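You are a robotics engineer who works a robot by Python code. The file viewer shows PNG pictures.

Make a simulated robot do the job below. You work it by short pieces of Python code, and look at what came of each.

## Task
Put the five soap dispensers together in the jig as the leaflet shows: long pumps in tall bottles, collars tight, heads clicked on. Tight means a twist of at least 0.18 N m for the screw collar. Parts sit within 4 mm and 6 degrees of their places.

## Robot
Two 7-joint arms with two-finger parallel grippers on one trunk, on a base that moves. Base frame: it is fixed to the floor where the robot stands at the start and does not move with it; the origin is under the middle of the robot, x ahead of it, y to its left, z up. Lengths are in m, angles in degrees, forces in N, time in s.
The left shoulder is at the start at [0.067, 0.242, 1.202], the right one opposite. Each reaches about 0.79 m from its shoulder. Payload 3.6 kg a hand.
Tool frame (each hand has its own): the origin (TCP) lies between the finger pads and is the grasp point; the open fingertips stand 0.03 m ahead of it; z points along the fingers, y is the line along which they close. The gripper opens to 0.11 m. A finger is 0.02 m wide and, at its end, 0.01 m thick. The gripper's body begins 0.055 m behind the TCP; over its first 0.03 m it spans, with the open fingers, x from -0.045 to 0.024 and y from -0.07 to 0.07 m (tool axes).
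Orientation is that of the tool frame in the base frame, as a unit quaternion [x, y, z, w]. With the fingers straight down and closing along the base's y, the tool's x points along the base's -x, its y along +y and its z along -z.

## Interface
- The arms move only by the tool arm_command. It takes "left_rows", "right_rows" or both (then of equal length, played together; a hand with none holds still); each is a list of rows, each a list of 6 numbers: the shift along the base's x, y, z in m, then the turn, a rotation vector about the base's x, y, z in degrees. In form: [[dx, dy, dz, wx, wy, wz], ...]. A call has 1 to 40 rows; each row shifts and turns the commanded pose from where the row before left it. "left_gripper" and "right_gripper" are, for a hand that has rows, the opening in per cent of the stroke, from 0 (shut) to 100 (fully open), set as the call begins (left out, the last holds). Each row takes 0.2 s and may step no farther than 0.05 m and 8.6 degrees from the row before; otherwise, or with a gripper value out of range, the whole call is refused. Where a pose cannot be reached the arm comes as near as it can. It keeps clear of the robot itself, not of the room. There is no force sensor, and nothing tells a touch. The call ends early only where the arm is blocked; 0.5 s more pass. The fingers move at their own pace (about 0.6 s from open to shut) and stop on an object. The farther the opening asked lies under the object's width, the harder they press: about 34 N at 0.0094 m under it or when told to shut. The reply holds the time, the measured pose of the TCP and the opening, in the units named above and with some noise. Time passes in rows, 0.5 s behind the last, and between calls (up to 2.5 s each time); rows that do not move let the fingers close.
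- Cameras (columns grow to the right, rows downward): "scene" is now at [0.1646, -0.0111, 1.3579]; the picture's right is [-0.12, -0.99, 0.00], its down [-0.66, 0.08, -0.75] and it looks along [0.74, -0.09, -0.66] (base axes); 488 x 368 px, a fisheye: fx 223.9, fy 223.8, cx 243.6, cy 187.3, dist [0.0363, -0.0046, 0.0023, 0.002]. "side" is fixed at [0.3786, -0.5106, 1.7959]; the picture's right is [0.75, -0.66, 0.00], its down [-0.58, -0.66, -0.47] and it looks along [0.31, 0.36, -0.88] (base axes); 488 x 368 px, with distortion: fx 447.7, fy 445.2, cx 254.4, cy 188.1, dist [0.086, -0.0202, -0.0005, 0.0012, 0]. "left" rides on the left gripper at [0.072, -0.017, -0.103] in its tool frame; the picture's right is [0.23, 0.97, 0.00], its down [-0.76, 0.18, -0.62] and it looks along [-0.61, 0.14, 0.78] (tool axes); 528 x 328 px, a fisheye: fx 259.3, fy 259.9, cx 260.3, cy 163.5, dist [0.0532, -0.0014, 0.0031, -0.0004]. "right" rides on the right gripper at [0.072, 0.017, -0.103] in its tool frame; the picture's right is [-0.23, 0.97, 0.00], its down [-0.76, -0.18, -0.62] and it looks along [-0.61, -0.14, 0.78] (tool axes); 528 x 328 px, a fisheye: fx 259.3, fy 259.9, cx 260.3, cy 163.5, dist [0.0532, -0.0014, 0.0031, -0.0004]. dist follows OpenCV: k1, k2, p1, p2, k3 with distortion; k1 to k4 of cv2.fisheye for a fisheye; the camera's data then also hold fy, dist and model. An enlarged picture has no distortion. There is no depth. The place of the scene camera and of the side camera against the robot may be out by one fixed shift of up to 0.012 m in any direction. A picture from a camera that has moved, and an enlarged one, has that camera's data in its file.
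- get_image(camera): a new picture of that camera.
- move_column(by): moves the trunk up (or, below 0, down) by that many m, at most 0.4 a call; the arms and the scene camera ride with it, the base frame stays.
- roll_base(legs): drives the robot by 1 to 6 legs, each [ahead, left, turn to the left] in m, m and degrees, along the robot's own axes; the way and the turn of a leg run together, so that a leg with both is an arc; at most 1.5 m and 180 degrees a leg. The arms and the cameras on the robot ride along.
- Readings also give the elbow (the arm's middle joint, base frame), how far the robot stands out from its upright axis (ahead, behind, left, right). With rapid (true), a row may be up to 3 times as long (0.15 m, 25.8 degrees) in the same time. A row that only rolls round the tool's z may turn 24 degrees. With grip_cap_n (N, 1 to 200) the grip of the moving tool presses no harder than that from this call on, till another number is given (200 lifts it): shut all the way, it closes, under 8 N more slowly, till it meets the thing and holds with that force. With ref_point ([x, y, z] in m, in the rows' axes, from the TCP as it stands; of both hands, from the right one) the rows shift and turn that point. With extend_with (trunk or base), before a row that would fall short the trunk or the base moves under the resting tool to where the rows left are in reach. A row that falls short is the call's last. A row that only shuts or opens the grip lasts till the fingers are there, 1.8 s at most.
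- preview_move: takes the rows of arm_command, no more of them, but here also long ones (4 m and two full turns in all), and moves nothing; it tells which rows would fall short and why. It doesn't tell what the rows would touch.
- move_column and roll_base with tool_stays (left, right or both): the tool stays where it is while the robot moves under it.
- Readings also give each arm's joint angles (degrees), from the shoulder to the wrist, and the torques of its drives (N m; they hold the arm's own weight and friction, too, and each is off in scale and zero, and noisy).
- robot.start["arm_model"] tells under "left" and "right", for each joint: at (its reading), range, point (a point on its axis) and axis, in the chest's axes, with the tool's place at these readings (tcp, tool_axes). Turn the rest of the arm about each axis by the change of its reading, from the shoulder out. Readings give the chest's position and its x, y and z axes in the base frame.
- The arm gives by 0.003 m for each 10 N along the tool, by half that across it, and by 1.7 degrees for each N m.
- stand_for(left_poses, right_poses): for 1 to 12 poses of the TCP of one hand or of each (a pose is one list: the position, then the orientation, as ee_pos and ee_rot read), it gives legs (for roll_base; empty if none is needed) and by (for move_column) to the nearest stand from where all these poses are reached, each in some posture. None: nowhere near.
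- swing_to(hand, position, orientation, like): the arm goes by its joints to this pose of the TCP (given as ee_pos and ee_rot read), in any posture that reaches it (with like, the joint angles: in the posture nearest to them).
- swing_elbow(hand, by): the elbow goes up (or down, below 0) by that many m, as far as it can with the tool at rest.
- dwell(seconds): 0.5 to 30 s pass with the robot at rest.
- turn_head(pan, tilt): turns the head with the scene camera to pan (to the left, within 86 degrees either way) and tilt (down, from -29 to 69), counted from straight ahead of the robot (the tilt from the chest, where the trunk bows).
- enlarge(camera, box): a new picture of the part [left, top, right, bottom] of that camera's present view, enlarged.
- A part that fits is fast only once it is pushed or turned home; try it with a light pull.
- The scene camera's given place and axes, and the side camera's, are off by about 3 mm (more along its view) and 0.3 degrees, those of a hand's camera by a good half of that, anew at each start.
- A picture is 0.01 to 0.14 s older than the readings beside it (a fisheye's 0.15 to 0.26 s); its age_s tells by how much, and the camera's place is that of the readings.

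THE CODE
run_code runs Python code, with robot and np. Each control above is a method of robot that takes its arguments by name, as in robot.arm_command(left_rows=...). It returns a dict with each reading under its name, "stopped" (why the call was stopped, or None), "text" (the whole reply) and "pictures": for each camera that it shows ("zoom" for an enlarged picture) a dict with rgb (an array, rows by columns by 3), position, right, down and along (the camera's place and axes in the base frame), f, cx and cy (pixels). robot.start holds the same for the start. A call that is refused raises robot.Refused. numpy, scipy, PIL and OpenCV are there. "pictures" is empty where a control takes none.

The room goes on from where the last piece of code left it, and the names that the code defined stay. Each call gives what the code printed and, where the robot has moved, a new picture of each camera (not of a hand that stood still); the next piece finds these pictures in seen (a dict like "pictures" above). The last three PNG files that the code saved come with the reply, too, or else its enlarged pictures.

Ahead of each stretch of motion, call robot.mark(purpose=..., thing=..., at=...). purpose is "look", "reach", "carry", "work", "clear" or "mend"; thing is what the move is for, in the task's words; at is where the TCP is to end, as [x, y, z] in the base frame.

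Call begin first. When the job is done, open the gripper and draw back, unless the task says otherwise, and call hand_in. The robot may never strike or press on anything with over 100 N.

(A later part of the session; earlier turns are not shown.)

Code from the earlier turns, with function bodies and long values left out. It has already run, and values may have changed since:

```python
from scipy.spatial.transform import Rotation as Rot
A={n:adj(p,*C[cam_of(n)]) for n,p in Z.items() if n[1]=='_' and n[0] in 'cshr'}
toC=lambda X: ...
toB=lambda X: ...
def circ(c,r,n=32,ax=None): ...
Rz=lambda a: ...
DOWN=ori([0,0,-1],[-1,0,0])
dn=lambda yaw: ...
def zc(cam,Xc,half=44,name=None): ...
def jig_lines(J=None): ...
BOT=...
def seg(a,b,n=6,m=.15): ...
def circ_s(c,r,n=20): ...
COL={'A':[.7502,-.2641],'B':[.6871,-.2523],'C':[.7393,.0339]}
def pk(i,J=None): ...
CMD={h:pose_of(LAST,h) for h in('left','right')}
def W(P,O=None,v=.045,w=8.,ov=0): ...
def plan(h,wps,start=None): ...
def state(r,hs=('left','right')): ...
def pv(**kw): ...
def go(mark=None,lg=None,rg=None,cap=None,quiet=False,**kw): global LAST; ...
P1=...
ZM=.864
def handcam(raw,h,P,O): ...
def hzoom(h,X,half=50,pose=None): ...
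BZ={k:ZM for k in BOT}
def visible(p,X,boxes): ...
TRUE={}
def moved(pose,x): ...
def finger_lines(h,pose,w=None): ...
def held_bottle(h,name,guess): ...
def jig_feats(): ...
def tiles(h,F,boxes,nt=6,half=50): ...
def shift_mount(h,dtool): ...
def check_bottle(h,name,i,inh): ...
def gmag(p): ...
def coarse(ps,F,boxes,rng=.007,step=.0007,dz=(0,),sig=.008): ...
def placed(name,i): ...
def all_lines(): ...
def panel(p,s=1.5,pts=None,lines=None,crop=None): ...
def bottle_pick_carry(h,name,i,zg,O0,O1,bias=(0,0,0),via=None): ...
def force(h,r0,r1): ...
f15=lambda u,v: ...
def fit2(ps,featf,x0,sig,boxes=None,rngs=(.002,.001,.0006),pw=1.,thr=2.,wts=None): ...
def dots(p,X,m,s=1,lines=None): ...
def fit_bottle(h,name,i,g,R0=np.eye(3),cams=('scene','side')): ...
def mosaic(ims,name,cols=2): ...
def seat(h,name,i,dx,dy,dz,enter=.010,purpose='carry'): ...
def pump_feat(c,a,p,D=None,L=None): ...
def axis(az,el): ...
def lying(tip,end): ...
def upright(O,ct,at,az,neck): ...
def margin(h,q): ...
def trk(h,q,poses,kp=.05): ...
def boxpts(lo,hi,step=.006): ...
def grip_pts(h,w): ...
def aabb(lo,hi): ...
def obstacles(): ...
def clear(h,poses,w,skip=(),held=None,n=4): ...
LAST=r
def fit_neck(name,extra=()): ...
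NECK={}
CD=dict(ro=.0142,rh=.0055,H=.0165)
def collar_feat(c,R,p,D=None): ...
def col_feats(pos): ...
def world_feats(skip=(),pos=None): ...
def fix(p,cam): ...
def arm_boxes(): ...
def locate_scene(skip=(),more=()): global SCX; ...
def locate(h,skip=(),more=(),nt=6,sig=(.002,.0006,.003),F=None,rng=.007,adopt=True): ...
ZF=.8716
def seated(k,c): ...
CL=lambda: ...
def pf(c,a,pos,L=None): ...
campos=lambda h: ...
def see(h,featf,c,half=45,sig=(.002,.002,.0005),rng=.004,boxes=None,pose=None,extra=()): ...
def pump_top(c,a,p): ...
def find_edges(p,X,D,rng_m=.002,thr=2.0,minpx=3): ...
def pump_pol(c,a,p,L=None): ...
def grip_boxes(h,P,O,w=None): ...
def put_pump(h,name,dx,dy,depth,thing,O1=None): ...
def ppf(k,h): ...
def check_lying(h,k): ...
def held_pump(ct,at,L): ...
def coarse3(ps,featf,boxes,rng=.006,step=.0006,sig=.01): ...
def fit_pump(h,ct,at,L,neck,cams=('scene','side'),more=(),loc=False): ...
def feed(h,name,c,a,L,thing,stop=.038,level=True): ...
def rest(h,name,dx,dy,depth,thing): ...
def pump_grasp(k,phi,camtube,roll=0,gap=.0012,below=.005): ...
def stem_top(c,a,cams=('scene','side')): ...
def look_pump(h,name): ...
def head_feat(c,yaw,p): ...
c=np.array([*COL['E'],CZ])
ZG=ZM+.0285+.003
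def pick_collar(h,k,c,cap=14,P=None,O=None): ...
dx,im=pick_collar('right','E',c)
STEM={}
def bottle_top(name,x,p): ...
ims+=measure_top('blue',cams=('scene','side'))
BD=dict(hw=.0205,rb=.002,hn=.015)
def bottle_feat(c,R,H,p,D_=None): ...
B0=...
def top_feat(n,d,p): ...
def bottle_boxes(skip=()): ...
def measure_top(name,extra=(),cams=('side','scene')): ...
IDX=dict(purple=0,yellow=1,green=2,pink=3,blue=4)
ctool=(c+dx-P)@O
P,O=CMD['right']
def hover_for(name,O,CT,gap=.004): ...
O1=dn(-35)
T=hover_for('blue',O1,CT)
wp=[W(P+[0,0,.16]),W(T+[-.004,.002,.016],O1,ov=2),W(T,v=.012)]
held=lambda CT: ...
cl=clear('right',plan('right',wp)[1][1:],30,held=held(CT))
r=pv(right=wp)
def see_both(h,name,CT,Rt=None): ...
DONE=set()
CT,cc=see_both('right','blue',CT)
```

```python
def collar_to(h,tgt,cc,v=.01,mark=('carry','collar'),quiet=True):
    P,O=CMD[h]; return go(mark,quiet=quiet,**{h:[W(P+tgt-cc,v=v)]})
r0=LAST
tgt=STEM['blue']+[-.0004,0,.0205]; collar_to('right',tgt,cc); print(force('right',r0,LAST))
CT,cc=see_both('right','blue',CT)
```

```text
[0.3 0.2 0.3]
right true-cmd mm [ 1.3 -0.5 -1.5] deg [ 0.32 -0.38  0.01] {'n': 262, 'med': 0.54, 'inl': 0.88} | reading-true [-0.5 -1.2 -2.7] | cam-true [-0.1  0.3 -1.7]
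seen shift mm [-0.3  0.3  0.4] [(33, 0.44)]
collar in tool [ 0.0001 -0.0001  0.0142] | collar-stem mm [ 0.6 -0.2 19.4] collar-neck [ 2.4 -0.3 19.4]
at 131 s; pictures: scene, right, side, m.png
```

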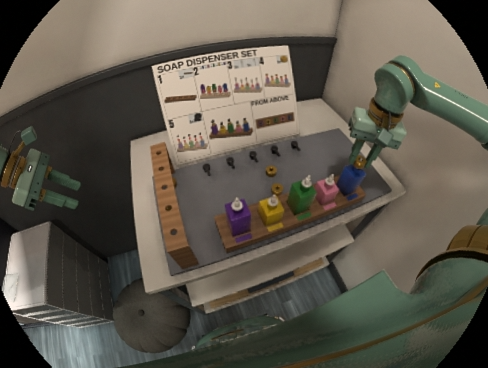

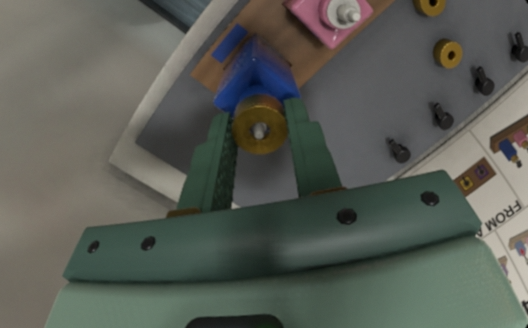

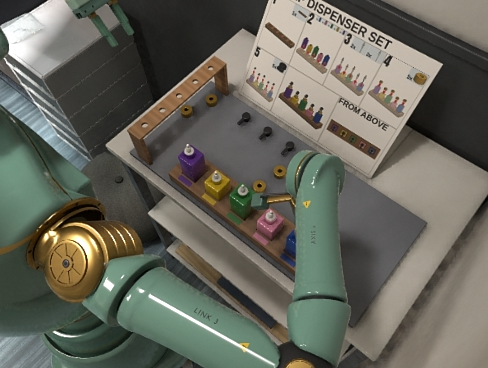

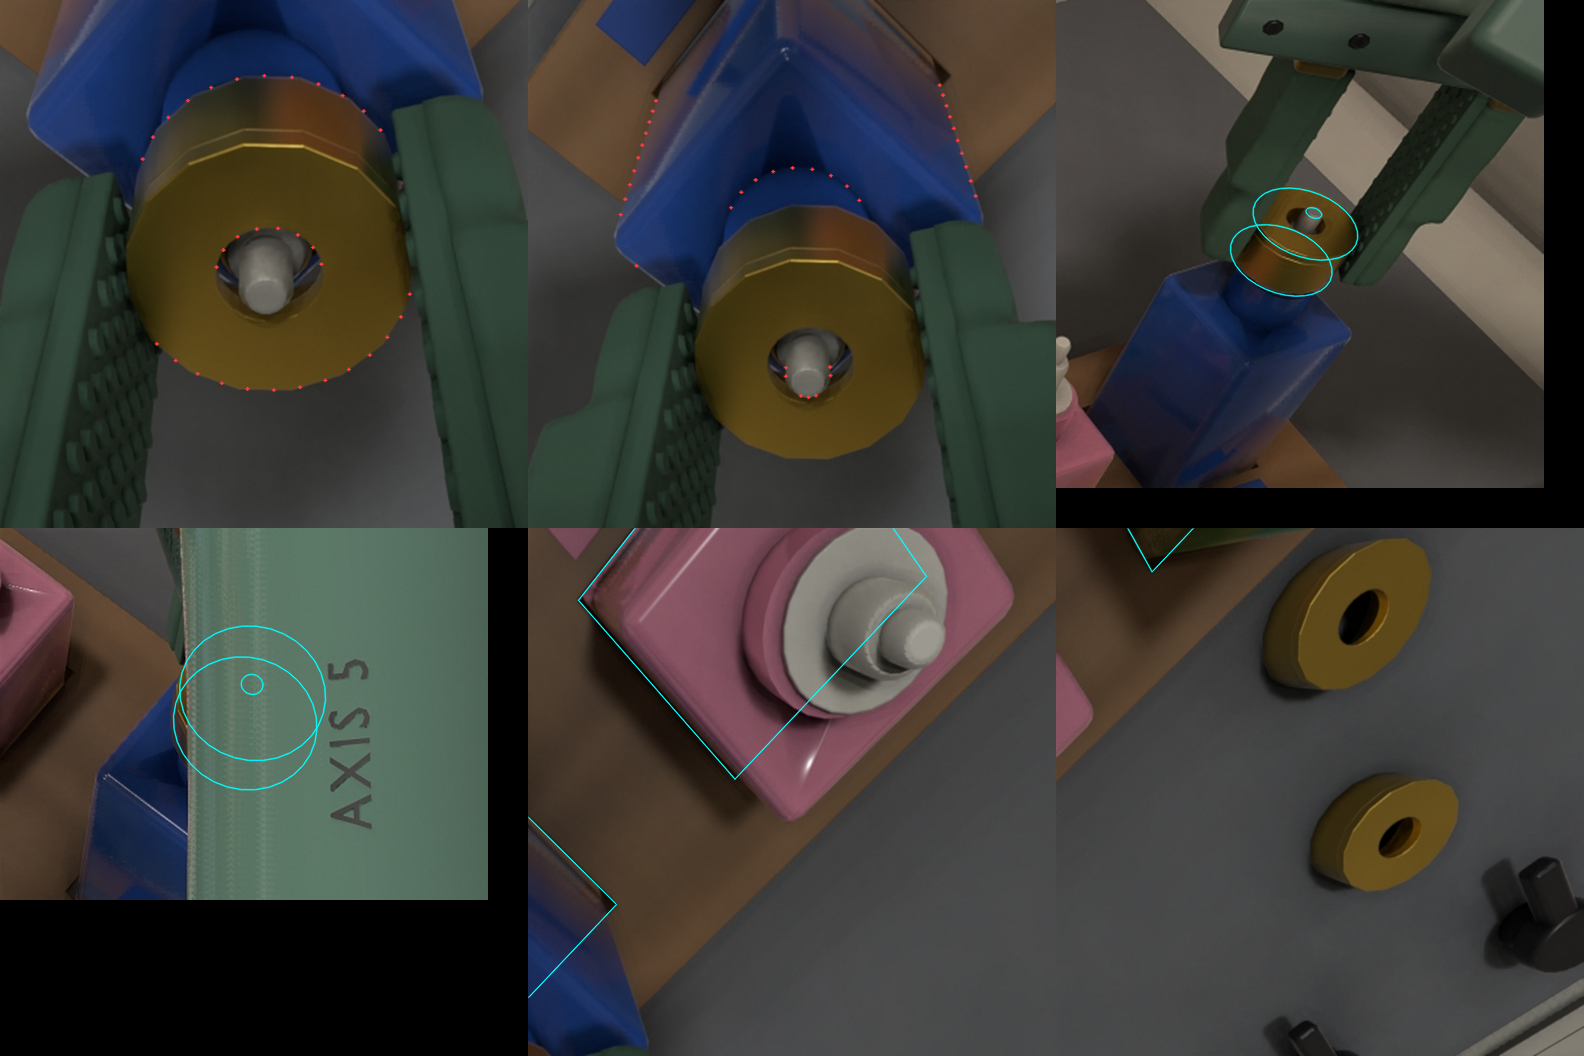

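```python
r0=LAST; P,O=CMD['right']
go(('carry','collar'),right=[W(P+[-.001,.0001,-.0018]),W(P+[-.003,.0003,-.0024])],quiet=True); print(force('right',r0,LAST))
CT,cc=see_both('right','blue',CT)
```

```text
[ 1.2 -0.3  3. ]
right true-cmd mm [ 1.7  0.1 -1.3] deg [ 0.26 -0.47  0.03] {'n': 256, 'med': 0.68, 'inl': 0.75} | reading-true [-1.3 -1.7  0.6] | cam-true [-2.7  0.   1.1]
seen shift mm [-0.1  0.   0.1] [(33, 0.44)]
collar in tool [ 0.0002 -0.0001  0.0141] | collar-stem mm [-0.7  0.1 15.8] collar-neck [ 1.1  0.1 15.8]
at 132 s; pictures: scene, side, m.png
```

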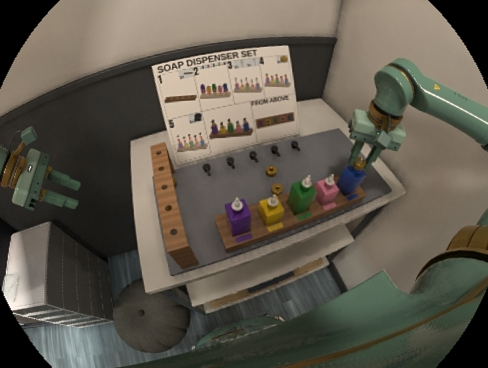

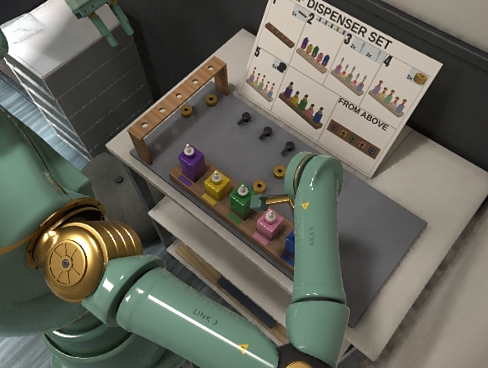

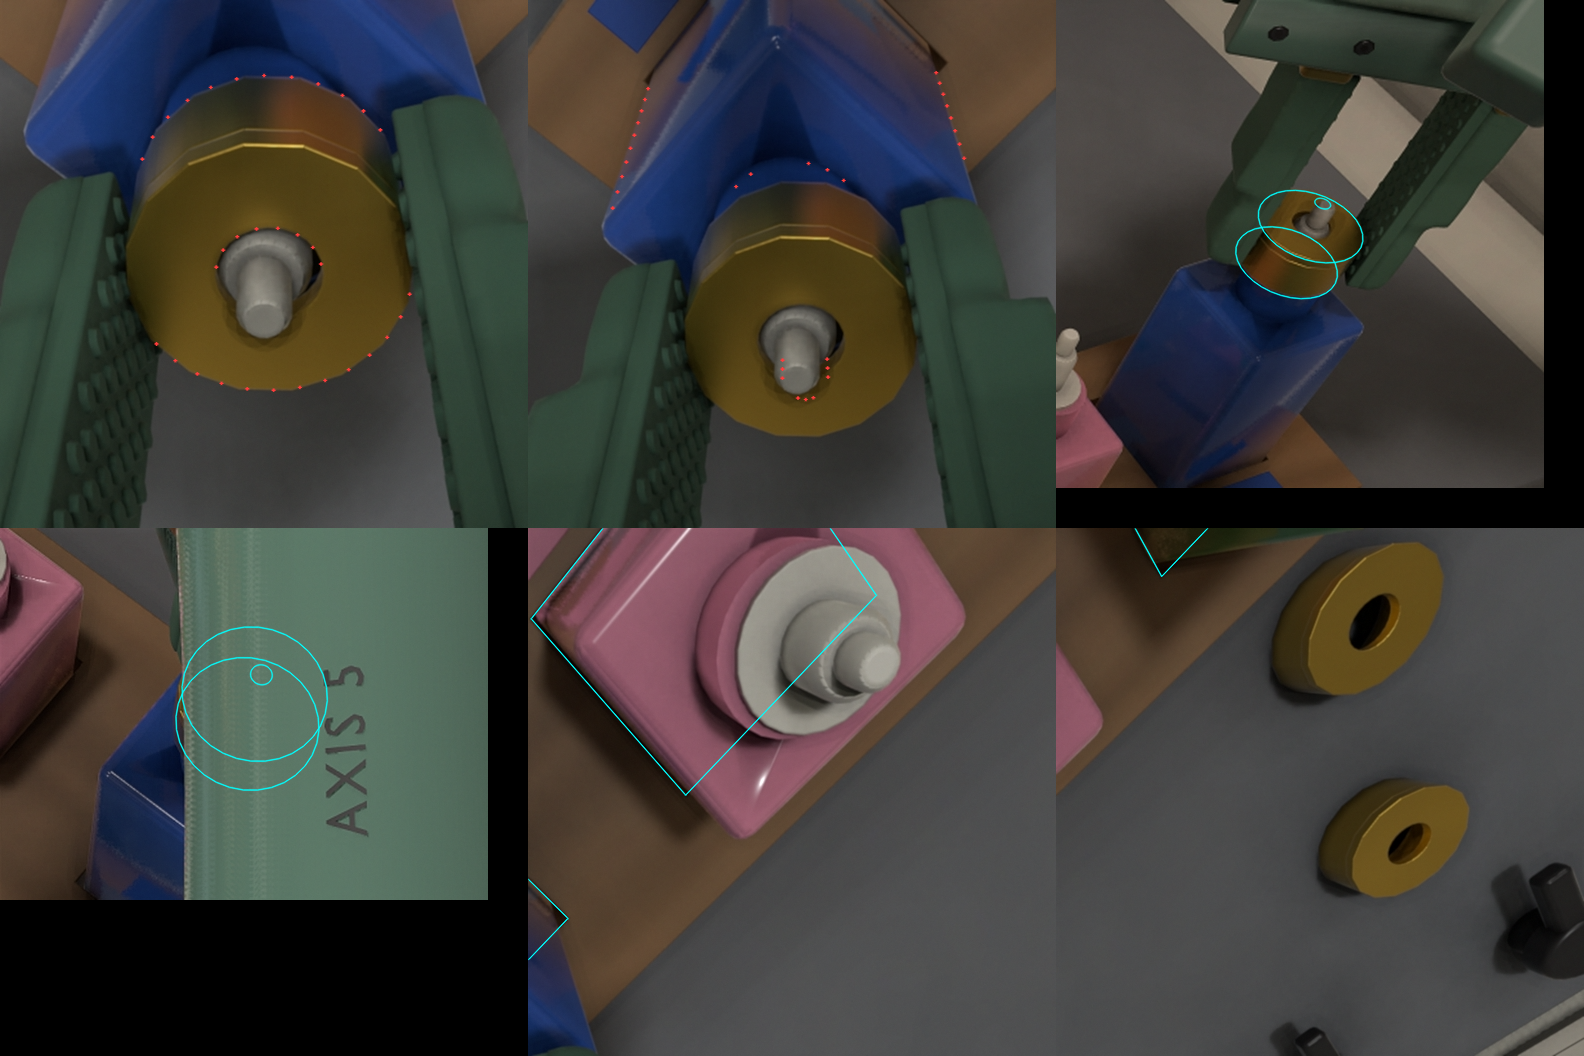

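```python
STEM['blue']=NECK['blue']+[.0005,0,0]
r0=LAST; P,O=CMD['right']
go(('carry','collar'),right=[W(P+[-.0008,0,-.006],v=.004)]); print(force('right',r0,LAST))
CT,cc=see_both('right','blue',CT)
```

```text
rows 2 t 132.8 chest z 1.2071
right P [ 0.6127 -0.4218  1.0121] dP mm [-0.7 -2.3  4.6] dR [-0.2 -0.5 -0. ] grip 0.0294 
   q [128.4, 85.0, -123.0, 123.7, -122.2, 104.5, -140.6] tau [3.95, -5.55, 2.23, 0.85, 0.21, 0.24, -0.1] elbow [ 0.365 -0.573  1.219]
[ 0.5 -0.5  9.8]
right true-cmd mm [0.  0.7 2.1] deg [ 0.07 -0.56 -0.09] {'n': 172, 'med': 1.17, 'inl': 0.59} | reading-true [-0.8 -2.9  2.6] | cam-true [-0.6 -0.6  2.6]
seen shift mm [-0.   0.   0.1] [(35, 0.56)]
collar in tool [ 0.0003 -0.      0.014 ] | collar-stem mm [-0.2  0.8 11.9] collar-neck [ 0.3  0.8 11.9]
at 133 s; pictures: scene, side, m.png
```

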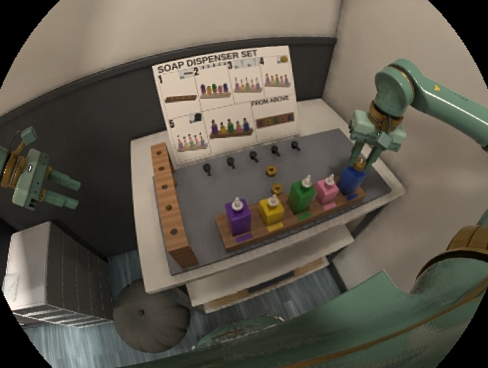

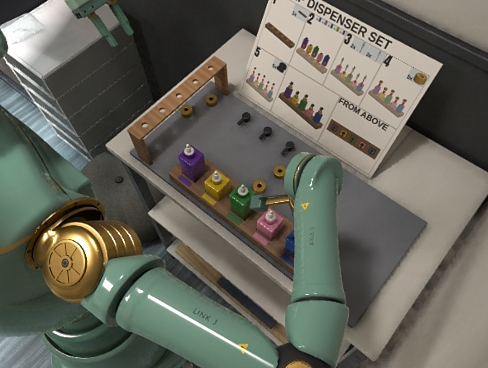

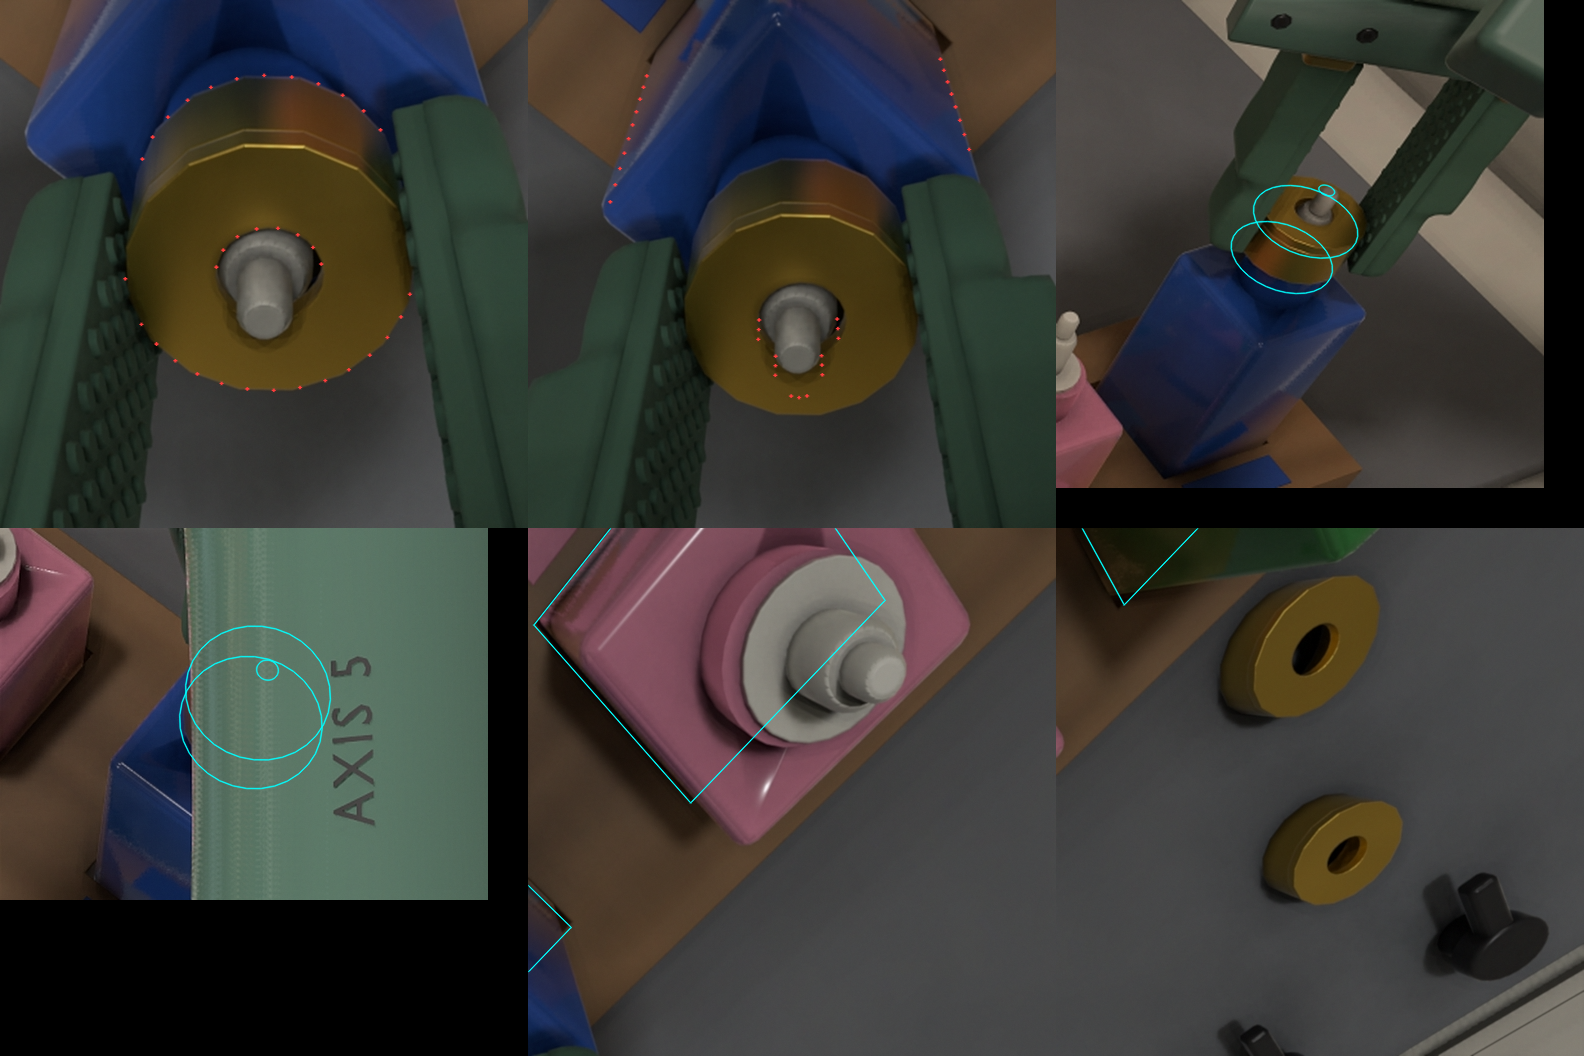

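```python
import inspect
print(CD, CT)
c=NECK['blue']+[0,0,.008]
mosaic([panel(zc('scene',c,22),1),panel(zc('side',c,22),1),panel(hzoom('right',c,50),1)],'m',3)
```

```text
{'ro': 0.0149, 'rh': 0.0055, 'H': 0.016} [ 0.0003 -0.      0.014 ]
at 133 s; pictures: m.png
```

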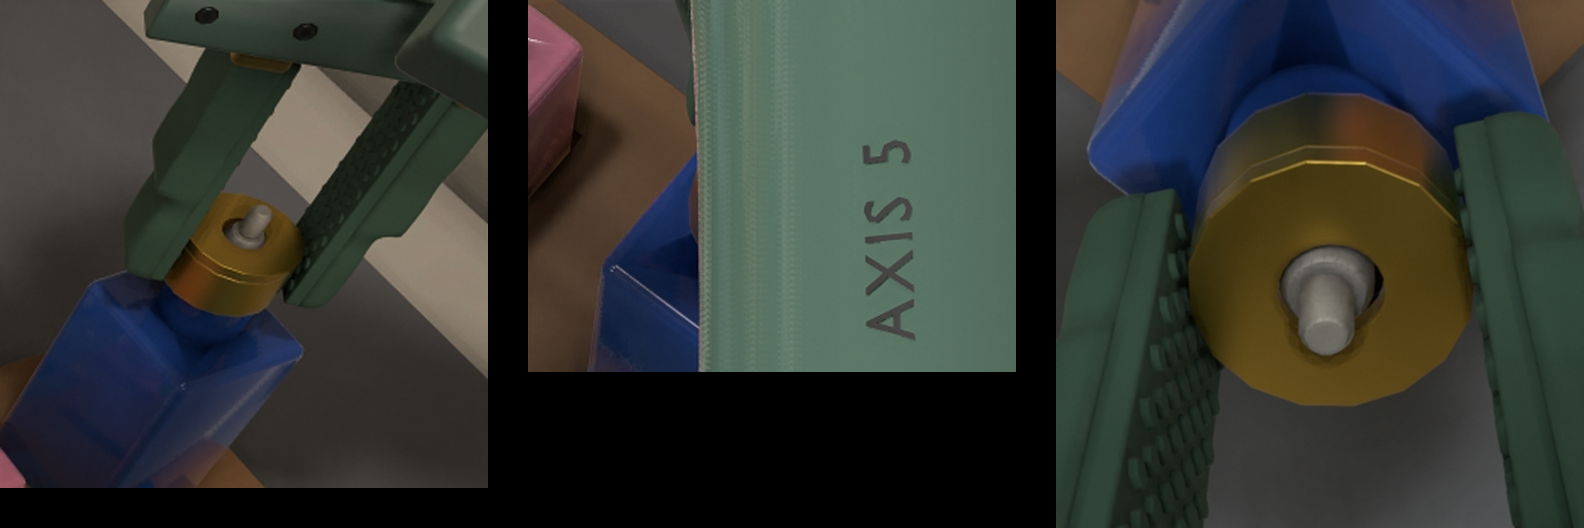

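```python
def spin(h,deg,mark=('work','collar'),step=20,quiet=False,g=None,cap=None):
    """pure roll about the vertical; deg<0 is clockwise from above"""
    global LAST
    n=int(np.ceil(abs(deg)/step-1e-9)); rows=[[0,0,0,0,0,deg/n]]*n
    if mark: robot.mark(purpose=mark[0],thing=mark[1],at=[float(x) for x in toB(CMD[h][0])])
    a={h+'_rows':rows}
    if g is not None: a[h+'_gripper']=g/110*100
    if cap is not None: a['grip_cap_n']=cap
    r=robot.arm_command(**a); LAST=r
    CMD[h]=(CMD[h][0],Rz(deg)@CMD[h][1])
    if not quiet or r['stopped']: print('t',r['t']); state(r,[h])
    if r['stopped']: print(r['text'])
    return r
R0=LAST
r=spin('right',-90,step=18)
print(force('right',R0,r))
c=NECK['blue']+[0,0,.008]
mosaic([panel(zc('scene',c,22),1),panel(zc('side',c,22),1),panel(hzoom('right',c,50),1)],'m',3)
```

```text
t 134.4
right P [ 0.612  -0.4213  1.0087] dP mm [-1.4 -2.4 -0.8] dR [-0.6 -0.3  0.4] grip 0.0293 
   q [119.4, 85.3, -114.3, 124.1, -123.8, 105.7, -50.8] tau [6.97, -4.66, 5.4, -0.14, -0.17, -0.07, 0.01] elbow [ 0.366 -0.571  1.211]
[-1.8  1.4 -9.2]
at 134 s; pictures: scene, right, side, m.png
```

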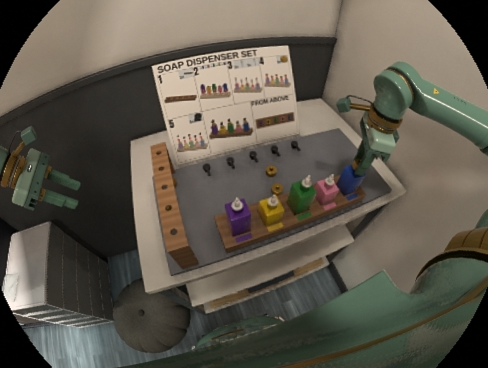

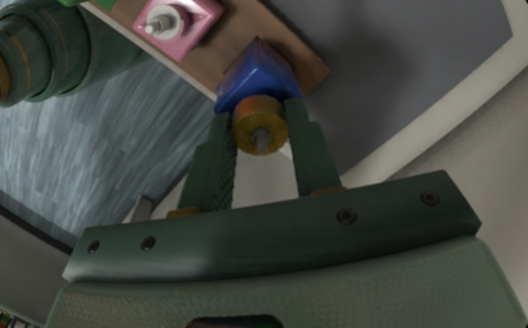

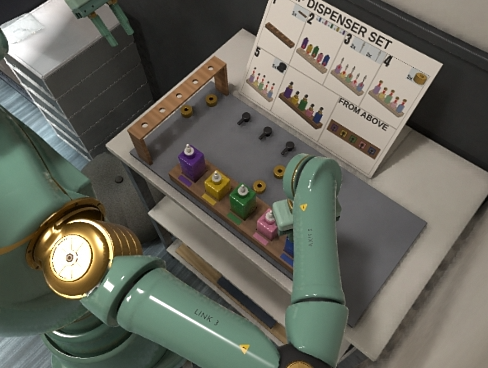

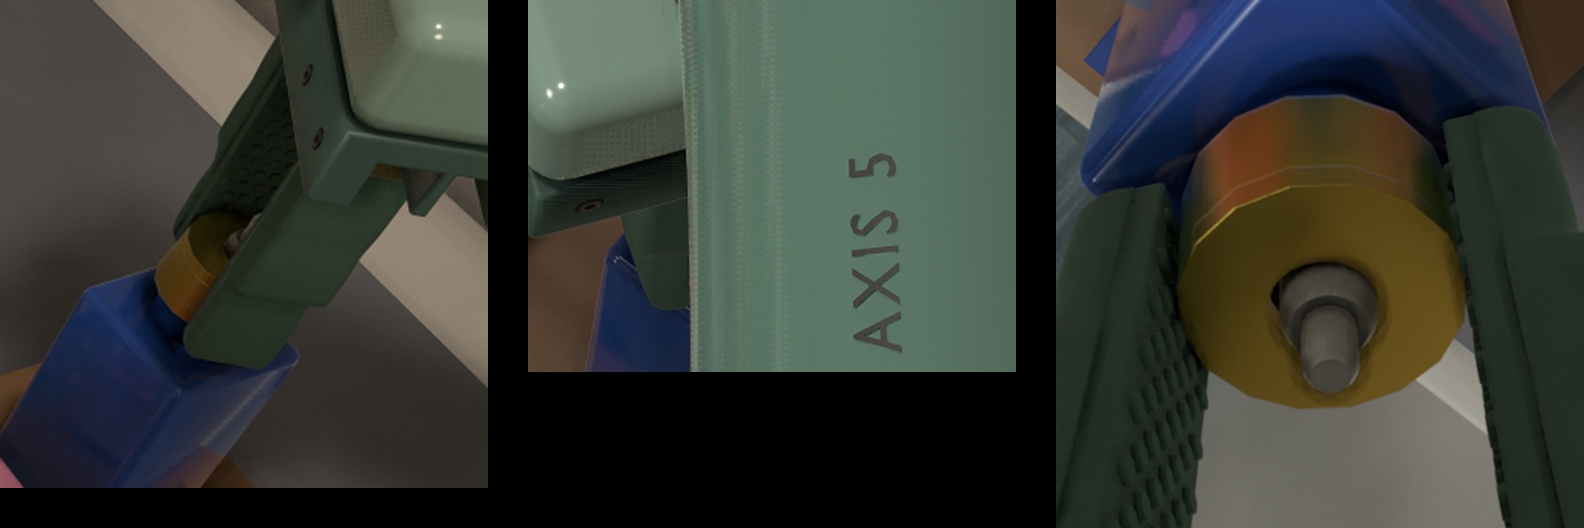

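```python
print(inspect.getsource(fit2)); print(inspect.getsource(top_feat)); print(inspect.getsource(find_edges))
def see_collar(h,name,CT,Rt=None,tilt0=(0,0),show=True,sigz=.002):
    Rt=DOWN.T if Rt is None else Rt
    P,O=CMD[h]; cc=P+O@CT; hb=[(cc-[0,0,.008],np.eye(3),np.array([.0135,.0135,.008])),(cc-[0,0,.008],Rz(45),np.array([.0135,.0135,.008]))]
    pos=dict(position=toB(campos(h))); F=world_feats((),campos(h))
    for k in NECK:
        if k in DONE: continue
        X,D,m=bottle_top(k,[0,0,0,*(STEM[k]-NECK[k])[:2]],pos); F.append((X[m],D[m]))
    sk=list(NECK); bx=[b for k in NECK for b in [(np.array([*NECK[k][:2],ZF+(BOT[k][3]-.014)/2]),np.eye(3),np.array([.0195,.0195,(BOT[k][3]-.014)/2-.0015]))]]
    ps=locate(h,skip=sk,more=hb+bx,F=F,sig=(.002,sigz,.003),rng=.005,adopt=False)
    P,O=TRUE[h]; mid=P+O@(CT+[0,0,.008])
    p=handcam(hzoom(h,mid,50,pose=TRUE[h]),h,P,O); gb=grip_boxes(h,P,O)
    def ff(x,p):
        R=O@Rot.from_rotvec([x[3],x[4],0]).as_matrix()@Rt
        return collar_feat(mid+x[:3]+R[:,2]*.008,R,p)
    best=None
    for ty in np.radians([-10,-5,0,5,10]):
        x0=np.r_[0,0,0,0,ty]; X,D,m=ff(x0,p); x0[:3]=coarse([p],[(X[m],D[m])],gb,rng=.003,step=.0004)
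        x,info=fit2([p],ff,x0,[.001,.001,.0005,.02,.08],boxes=gb,rngs=(.001,.0006,.0004))
        sc=info.get('n',0)*info.get('inl',0)
        if best is None or sc>best[0]: best=(sc,x,info)
    _,x,info=best; R=O@Rot.from_rotvec([x[3],x[4],0]).as_matrix()@Rt; cc=mid+x[:3]+R[:,2]*.008; bot=cc-R[:,2]*.016
    print(info,'tilt in tool deg',np.round(np.degrees(x[3:]),1),'axis',np.round(R[:,2],3),'top in tool',np.round((cc-P)@O*1000,1),'top-neck',np.round((cc-NECK[name])*1000,1),'bottom-neck',np.round((bot-NECK[name])*1000,1))
    X,D,m=ff(x,p); im=dots(p,X,m&visible(p,X,gb))
    p2=handcam(hzoom(h,NECK[name],60,pose=TRUE[h]),h,P,O); X,D,m=bottle_top(name,[0,0,0,*(STEM[name]-NECK[name])[:2]],p2)
    c0=circ([0,0,0],.0149); L=[cc+c0@R.T,bot+c0@R.T,circ(STEM[name]+[0,0,.0245],.0022)]
    if show: mosaic([im,dots(p2,X,m&visible(p2,X,gb+hb+bx)),panel(zc('scene',cc-[0,0,.015],26),1,lines=L),panel(zc('side',cc-[0,0,.015],26),1,lines=L)]+[panel(q,1,lines=jig_lines()) for q in ps[:2]],'m',3)
    return (cc-P)@O,cc,R
ct,cc,Rc=see_collar('right','blue',CT)
```

```text
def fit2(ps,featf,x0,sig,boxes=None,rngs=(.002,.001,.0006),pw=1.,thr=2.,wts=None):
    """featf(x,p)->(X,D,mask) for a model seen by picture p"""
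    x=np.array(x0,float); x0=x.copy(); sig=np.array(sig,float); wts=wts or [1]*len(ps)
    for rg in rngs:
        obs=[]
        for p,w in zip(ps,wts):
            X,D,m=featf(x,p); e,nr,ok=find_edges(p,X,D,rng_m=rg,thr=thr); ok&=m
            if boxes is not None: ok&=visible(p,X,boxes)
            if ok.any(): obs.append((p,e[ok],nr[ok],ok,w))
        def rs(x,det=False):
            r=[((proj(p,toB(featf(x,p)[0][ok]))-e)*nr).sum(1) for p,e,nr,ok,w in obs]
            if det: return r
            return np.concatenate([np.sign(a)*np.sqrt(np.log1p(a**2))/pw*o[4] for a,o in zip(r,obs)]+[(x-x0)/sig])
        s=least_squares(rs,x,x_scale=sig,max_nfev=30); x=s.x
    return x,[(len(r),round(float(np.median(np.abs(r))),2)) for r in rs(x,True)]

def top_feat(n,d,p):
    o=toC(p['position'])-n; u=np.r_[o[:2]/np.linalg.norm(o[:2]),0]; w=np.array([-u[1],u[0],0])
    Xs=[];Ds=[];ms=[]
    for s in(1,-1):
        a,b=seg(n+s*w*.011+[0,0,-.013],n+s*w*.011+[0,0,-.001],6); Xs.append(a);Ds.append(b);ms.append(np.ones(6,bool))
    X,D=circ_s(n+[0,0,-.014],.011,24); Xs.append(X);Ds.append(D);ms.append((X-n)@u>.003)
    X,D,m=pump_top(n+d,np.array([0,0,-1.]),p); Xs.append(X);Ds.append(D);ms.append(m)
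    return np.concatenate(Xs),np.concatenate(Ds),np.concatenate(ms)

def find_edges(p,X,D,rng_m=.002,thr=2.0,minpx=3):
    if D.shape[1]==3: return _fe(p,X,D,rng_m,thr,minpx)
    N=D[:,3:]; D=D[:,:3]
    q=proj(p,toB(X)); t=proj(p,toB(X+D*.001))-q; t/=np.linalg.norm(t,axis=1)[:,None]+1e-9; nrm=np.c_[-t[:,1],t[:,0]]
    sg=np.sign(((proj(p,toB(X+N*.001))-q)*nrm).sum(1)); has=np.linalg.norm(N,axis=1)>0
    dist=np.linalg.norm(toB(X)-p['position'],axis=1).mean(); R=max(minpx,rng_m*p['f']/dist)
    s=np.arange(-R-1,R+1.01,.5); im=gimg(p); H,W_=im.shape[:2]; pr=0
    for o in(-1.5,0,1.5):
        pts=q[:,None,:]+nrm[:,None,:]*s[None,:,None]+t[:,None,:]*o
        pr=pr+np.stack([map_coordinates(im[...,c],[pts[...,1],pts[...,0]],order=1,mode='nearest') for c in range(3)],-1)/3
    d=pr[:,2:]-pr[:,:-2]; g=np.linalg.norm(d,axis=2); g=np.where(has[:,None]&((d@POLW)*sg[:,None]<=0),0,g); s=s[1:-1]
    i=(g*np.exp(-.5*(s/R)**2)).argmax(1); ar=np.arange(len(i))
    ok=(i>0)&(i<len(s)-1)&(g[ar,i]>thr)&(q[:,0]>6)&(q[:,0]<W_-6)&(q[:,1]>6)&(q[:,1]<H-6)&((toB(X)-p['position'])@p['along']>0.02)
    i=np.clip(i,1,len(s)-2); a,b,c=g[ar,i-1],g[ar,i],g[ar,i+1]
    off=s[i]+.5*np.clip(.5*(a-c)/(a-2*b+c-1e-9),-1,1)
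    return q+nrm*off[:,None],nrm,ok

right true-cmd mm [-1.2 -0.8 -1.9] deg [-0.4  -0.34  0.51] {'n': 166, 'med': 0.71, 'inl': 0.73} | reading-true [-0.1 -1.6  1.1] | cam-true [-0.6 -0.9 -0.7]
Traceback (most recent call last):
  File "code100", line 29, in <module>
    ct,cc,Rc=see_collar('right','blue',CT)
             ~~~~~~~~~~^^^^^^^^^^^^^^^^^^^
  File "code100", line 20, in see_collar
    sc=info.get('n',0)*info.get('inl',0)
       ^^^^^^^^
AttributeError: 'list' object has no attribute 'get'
at 134 s; pictures: 834_zoom.png, 835_zoom.png, 836_zoom.png
```

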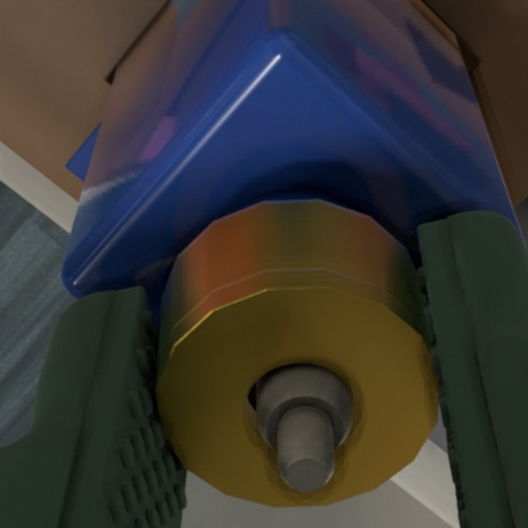

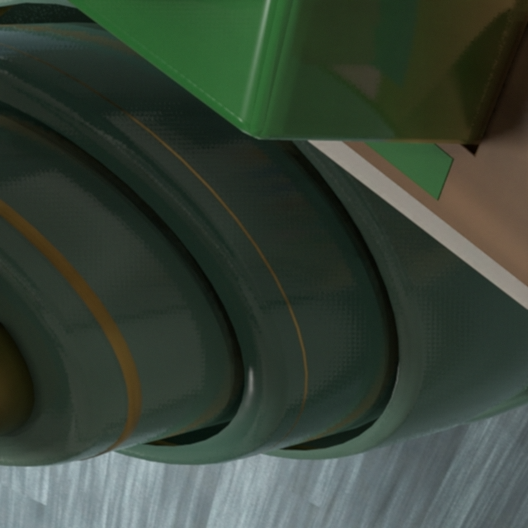

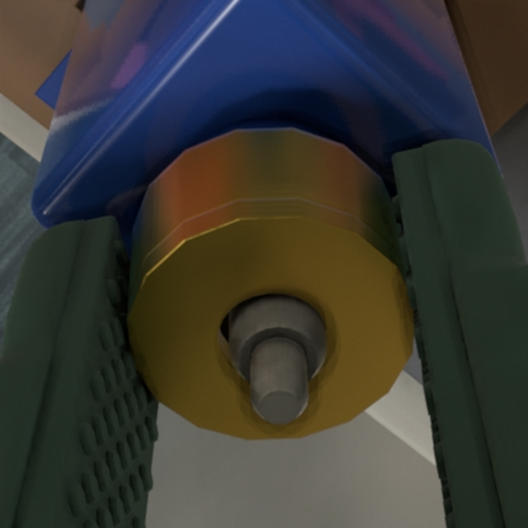

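```python
src=inspect.getsource(see_collar).replace("sc=info.get('n',0)*info.get('inl',0)","sc=info[0][0]/(.3+info[0][1]) if info else 0")
exec(src); SRC_see_collar=src
ct,cc,Rc=see_collar('right','blue',CT)
```

```text
right true-cmd mm [-1.2 -0.8 -1.8] deg [-0.4  -0.35  0.51] {'n': 170, 'med': 0.73, 'inl': 0.72} | reading-true [-0.1 -1.6  1. ] | cam-true [-0.6 -0.9 -0.7]
[(36, 0.57)] tilt in tool deg [0.9 7.7] axis [-0.069 -0.112  0.991] top in tool [-1.1  0.  12.6] top-neck [-1.4 -1.2 11.5] bottom-neck [-0.3  0.6 -4.4]
at 134 s; pictures: m.png
```

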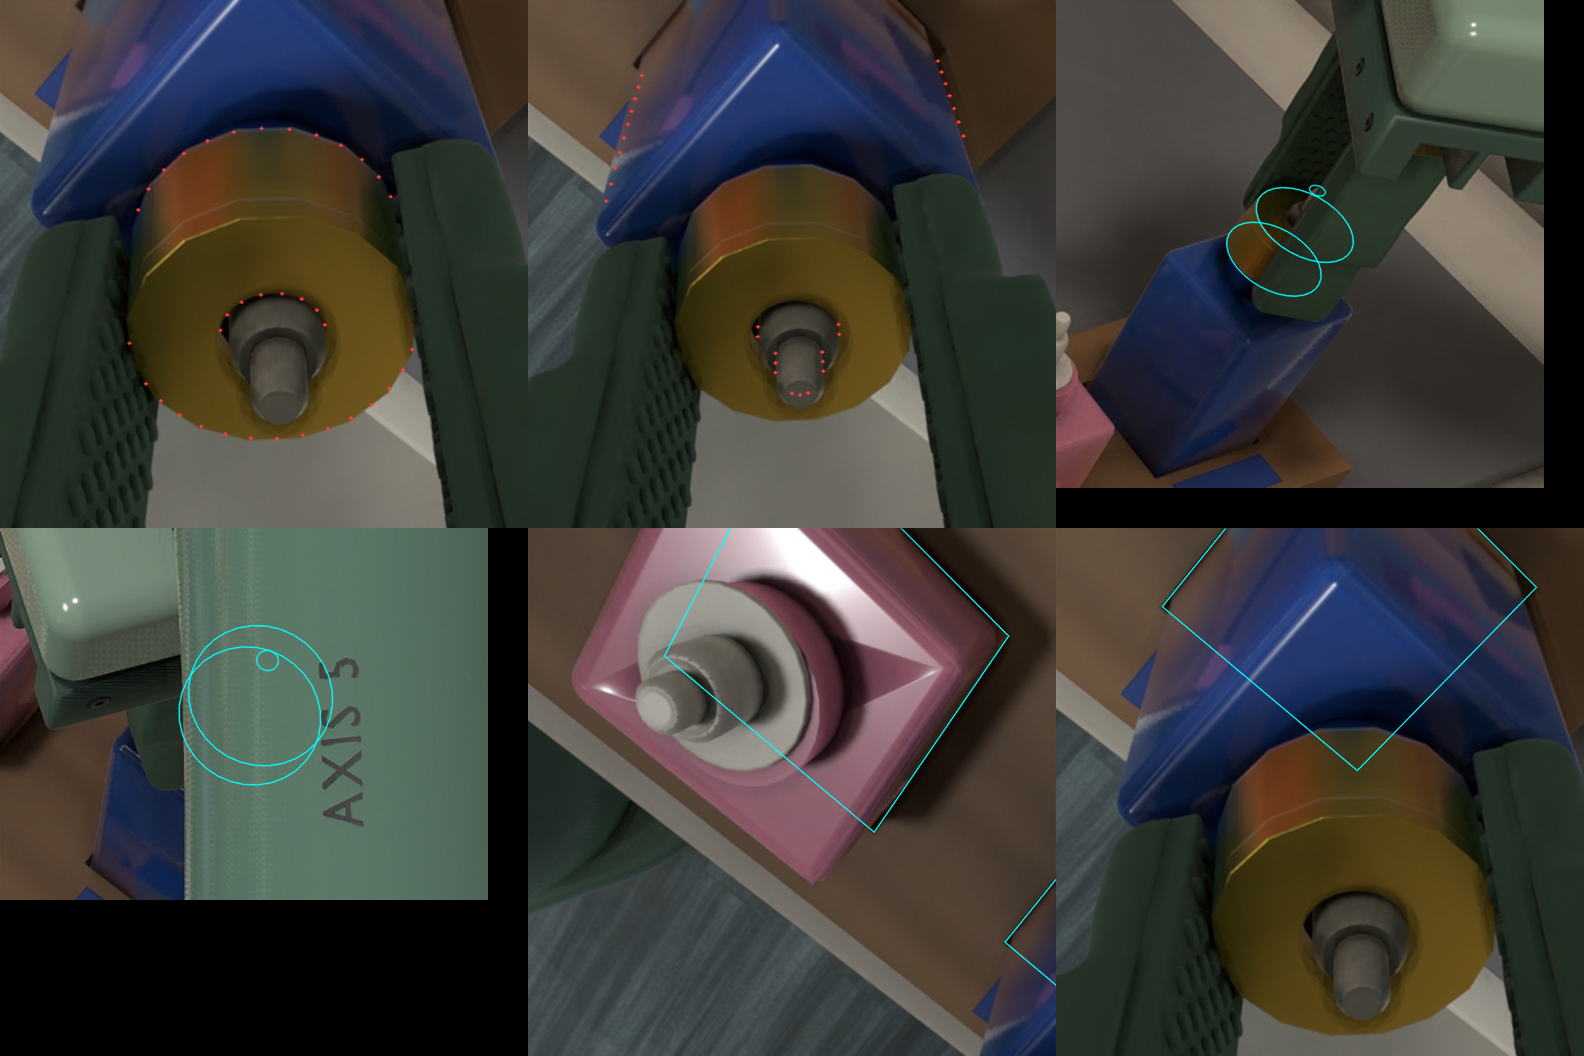

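```python
CMD['right']=(TRUE['right'][0].copy(),CMD['right'][1])
r=go(('mend','collar'),rg=37,right=[])
c=NECK['blue']+[0,0,.004]
mosaic([panel(zc('scene',c,22),1),panel(zc('side',c,22),1),panel(hzoom('right',c,50),1)],'m',3)
```

```text
rows 1 t 134.9 chest z 1.2061
right P [-0.2459  0.7277  0.9875] dP mm [-858.1 1147.4  -20.1] dR [ -8.8  -4.9 133.5] grip 0.0374 
   q [119.3, 85.3, -114.4, 124.3, -124.0, 105.5, -50.4] tau [8.03, -4.16, 6.75, 0.04, 0.04, -0.06, -0.09] elbow [0.002 0.651 1.226]
Traceback (most recent call last):
  File "code102", line 4, in <module>
    mosaic([panel(zc('scene',c,22),1),panel(zc('side',c,22),1),panel(hzoom('right',c,50),1)],'m',3)
                  ~~^^^^^^^^^^^^^^
  File "code18", line 19, in zc
    raw=robot.enlarge(camera=cam,box=box)['pictures']['zoom']; p=fix(raw,cam)
        ~~~~~~~~~~~~~^^^^^^^^^^^^^^^^^^^^
Refused: 634 is not a number from 0 to 368
at 135 s; pictures: scene, right, side
```

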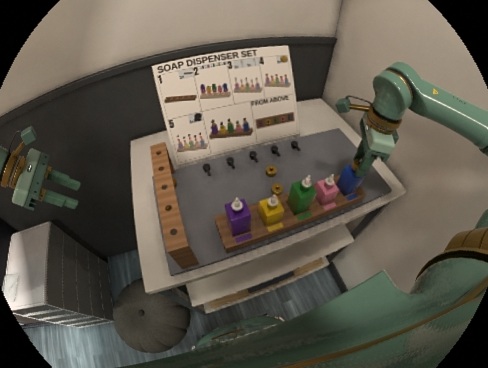

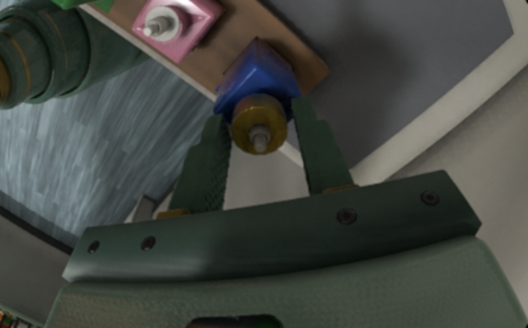

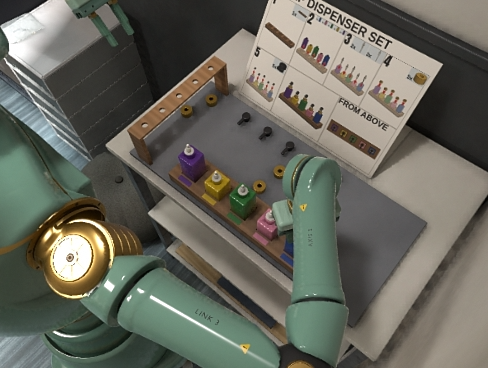

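```python
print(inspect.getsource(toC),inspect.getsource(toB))
Rc=Rz(9)
print(toC([0.6711,-0.3208,1.0121]))
state(LAST,['right'])
c=NECK['blue']+[0,0,.004]
mosaic([panel(zc('scene',c,22),1),panel(zc('side',c,22),1),panel(hzoom('right',c,50),1)],'m',3)
```

```text
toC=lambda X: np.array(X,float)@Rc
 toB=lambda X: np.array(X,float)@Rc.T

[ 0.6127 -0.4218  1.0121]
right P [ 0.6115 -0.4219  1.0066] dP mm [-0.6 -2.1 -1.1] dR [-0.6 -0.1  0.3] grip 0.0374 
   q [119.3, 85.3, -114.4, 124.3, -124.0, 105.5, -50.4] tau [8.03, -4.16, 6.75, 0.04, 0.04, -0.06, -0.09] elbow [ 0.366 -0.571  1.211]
at 135 s; pictures: m.png
```

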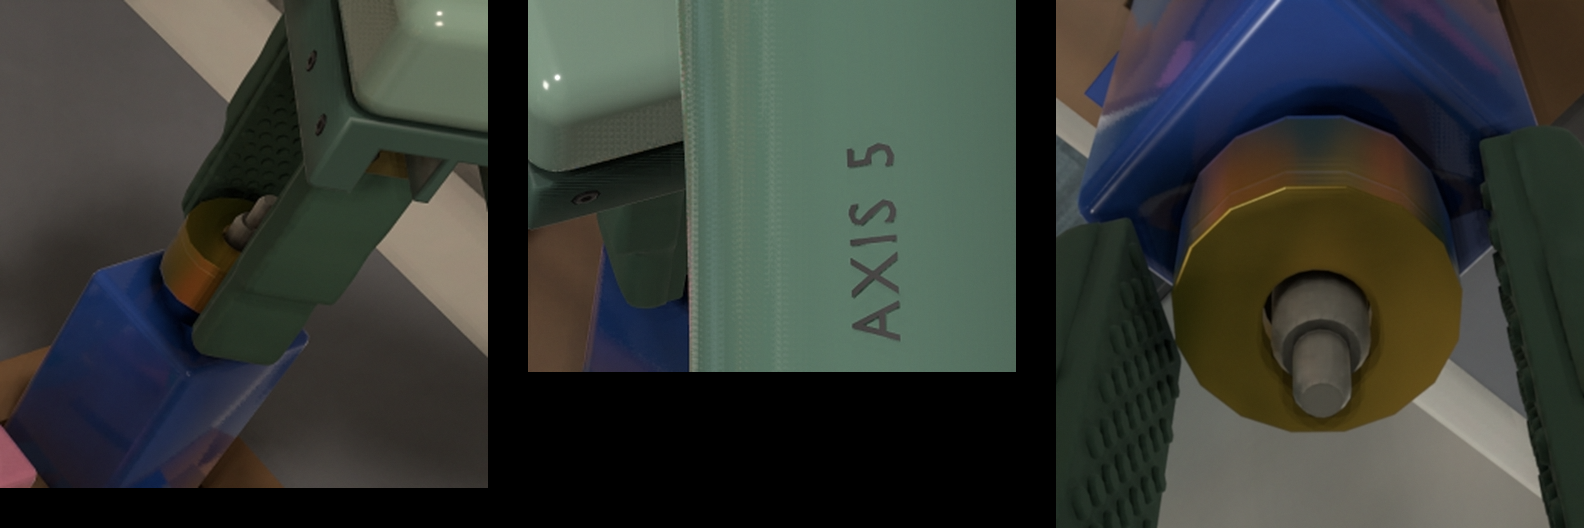

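```python
ct,cc,Rcol=see_collar('right','blue',np.array([0,0,.013]))
print(CMD['right'][0],TRUE['right'][0])
```

```text
right true-cmd mm [ 0.9  0.1 -1.4] deg [-0.45 -0.08  0.19] {'n': 199, 'med': 1.02, 'inl': 0.65} | reading-true [-1.5 -2.2  0.3] | cam-true [-1.8  0.1  0.3]
[(38, 0.59)] tilt in tool deg [0.4 0.9] axis [-0.004 -0.009  1.   ] top in tool [ 0.7 -0.2 12.3] top-neck [ 0.3  0.5 10.3] bottom-neck [ 0.4  0.7 -5.7]
[ 0.6122 -0.4197  1.0077] [ 0.613  -0.4197  1.0063]
at 135 s; pictures: m.png
```

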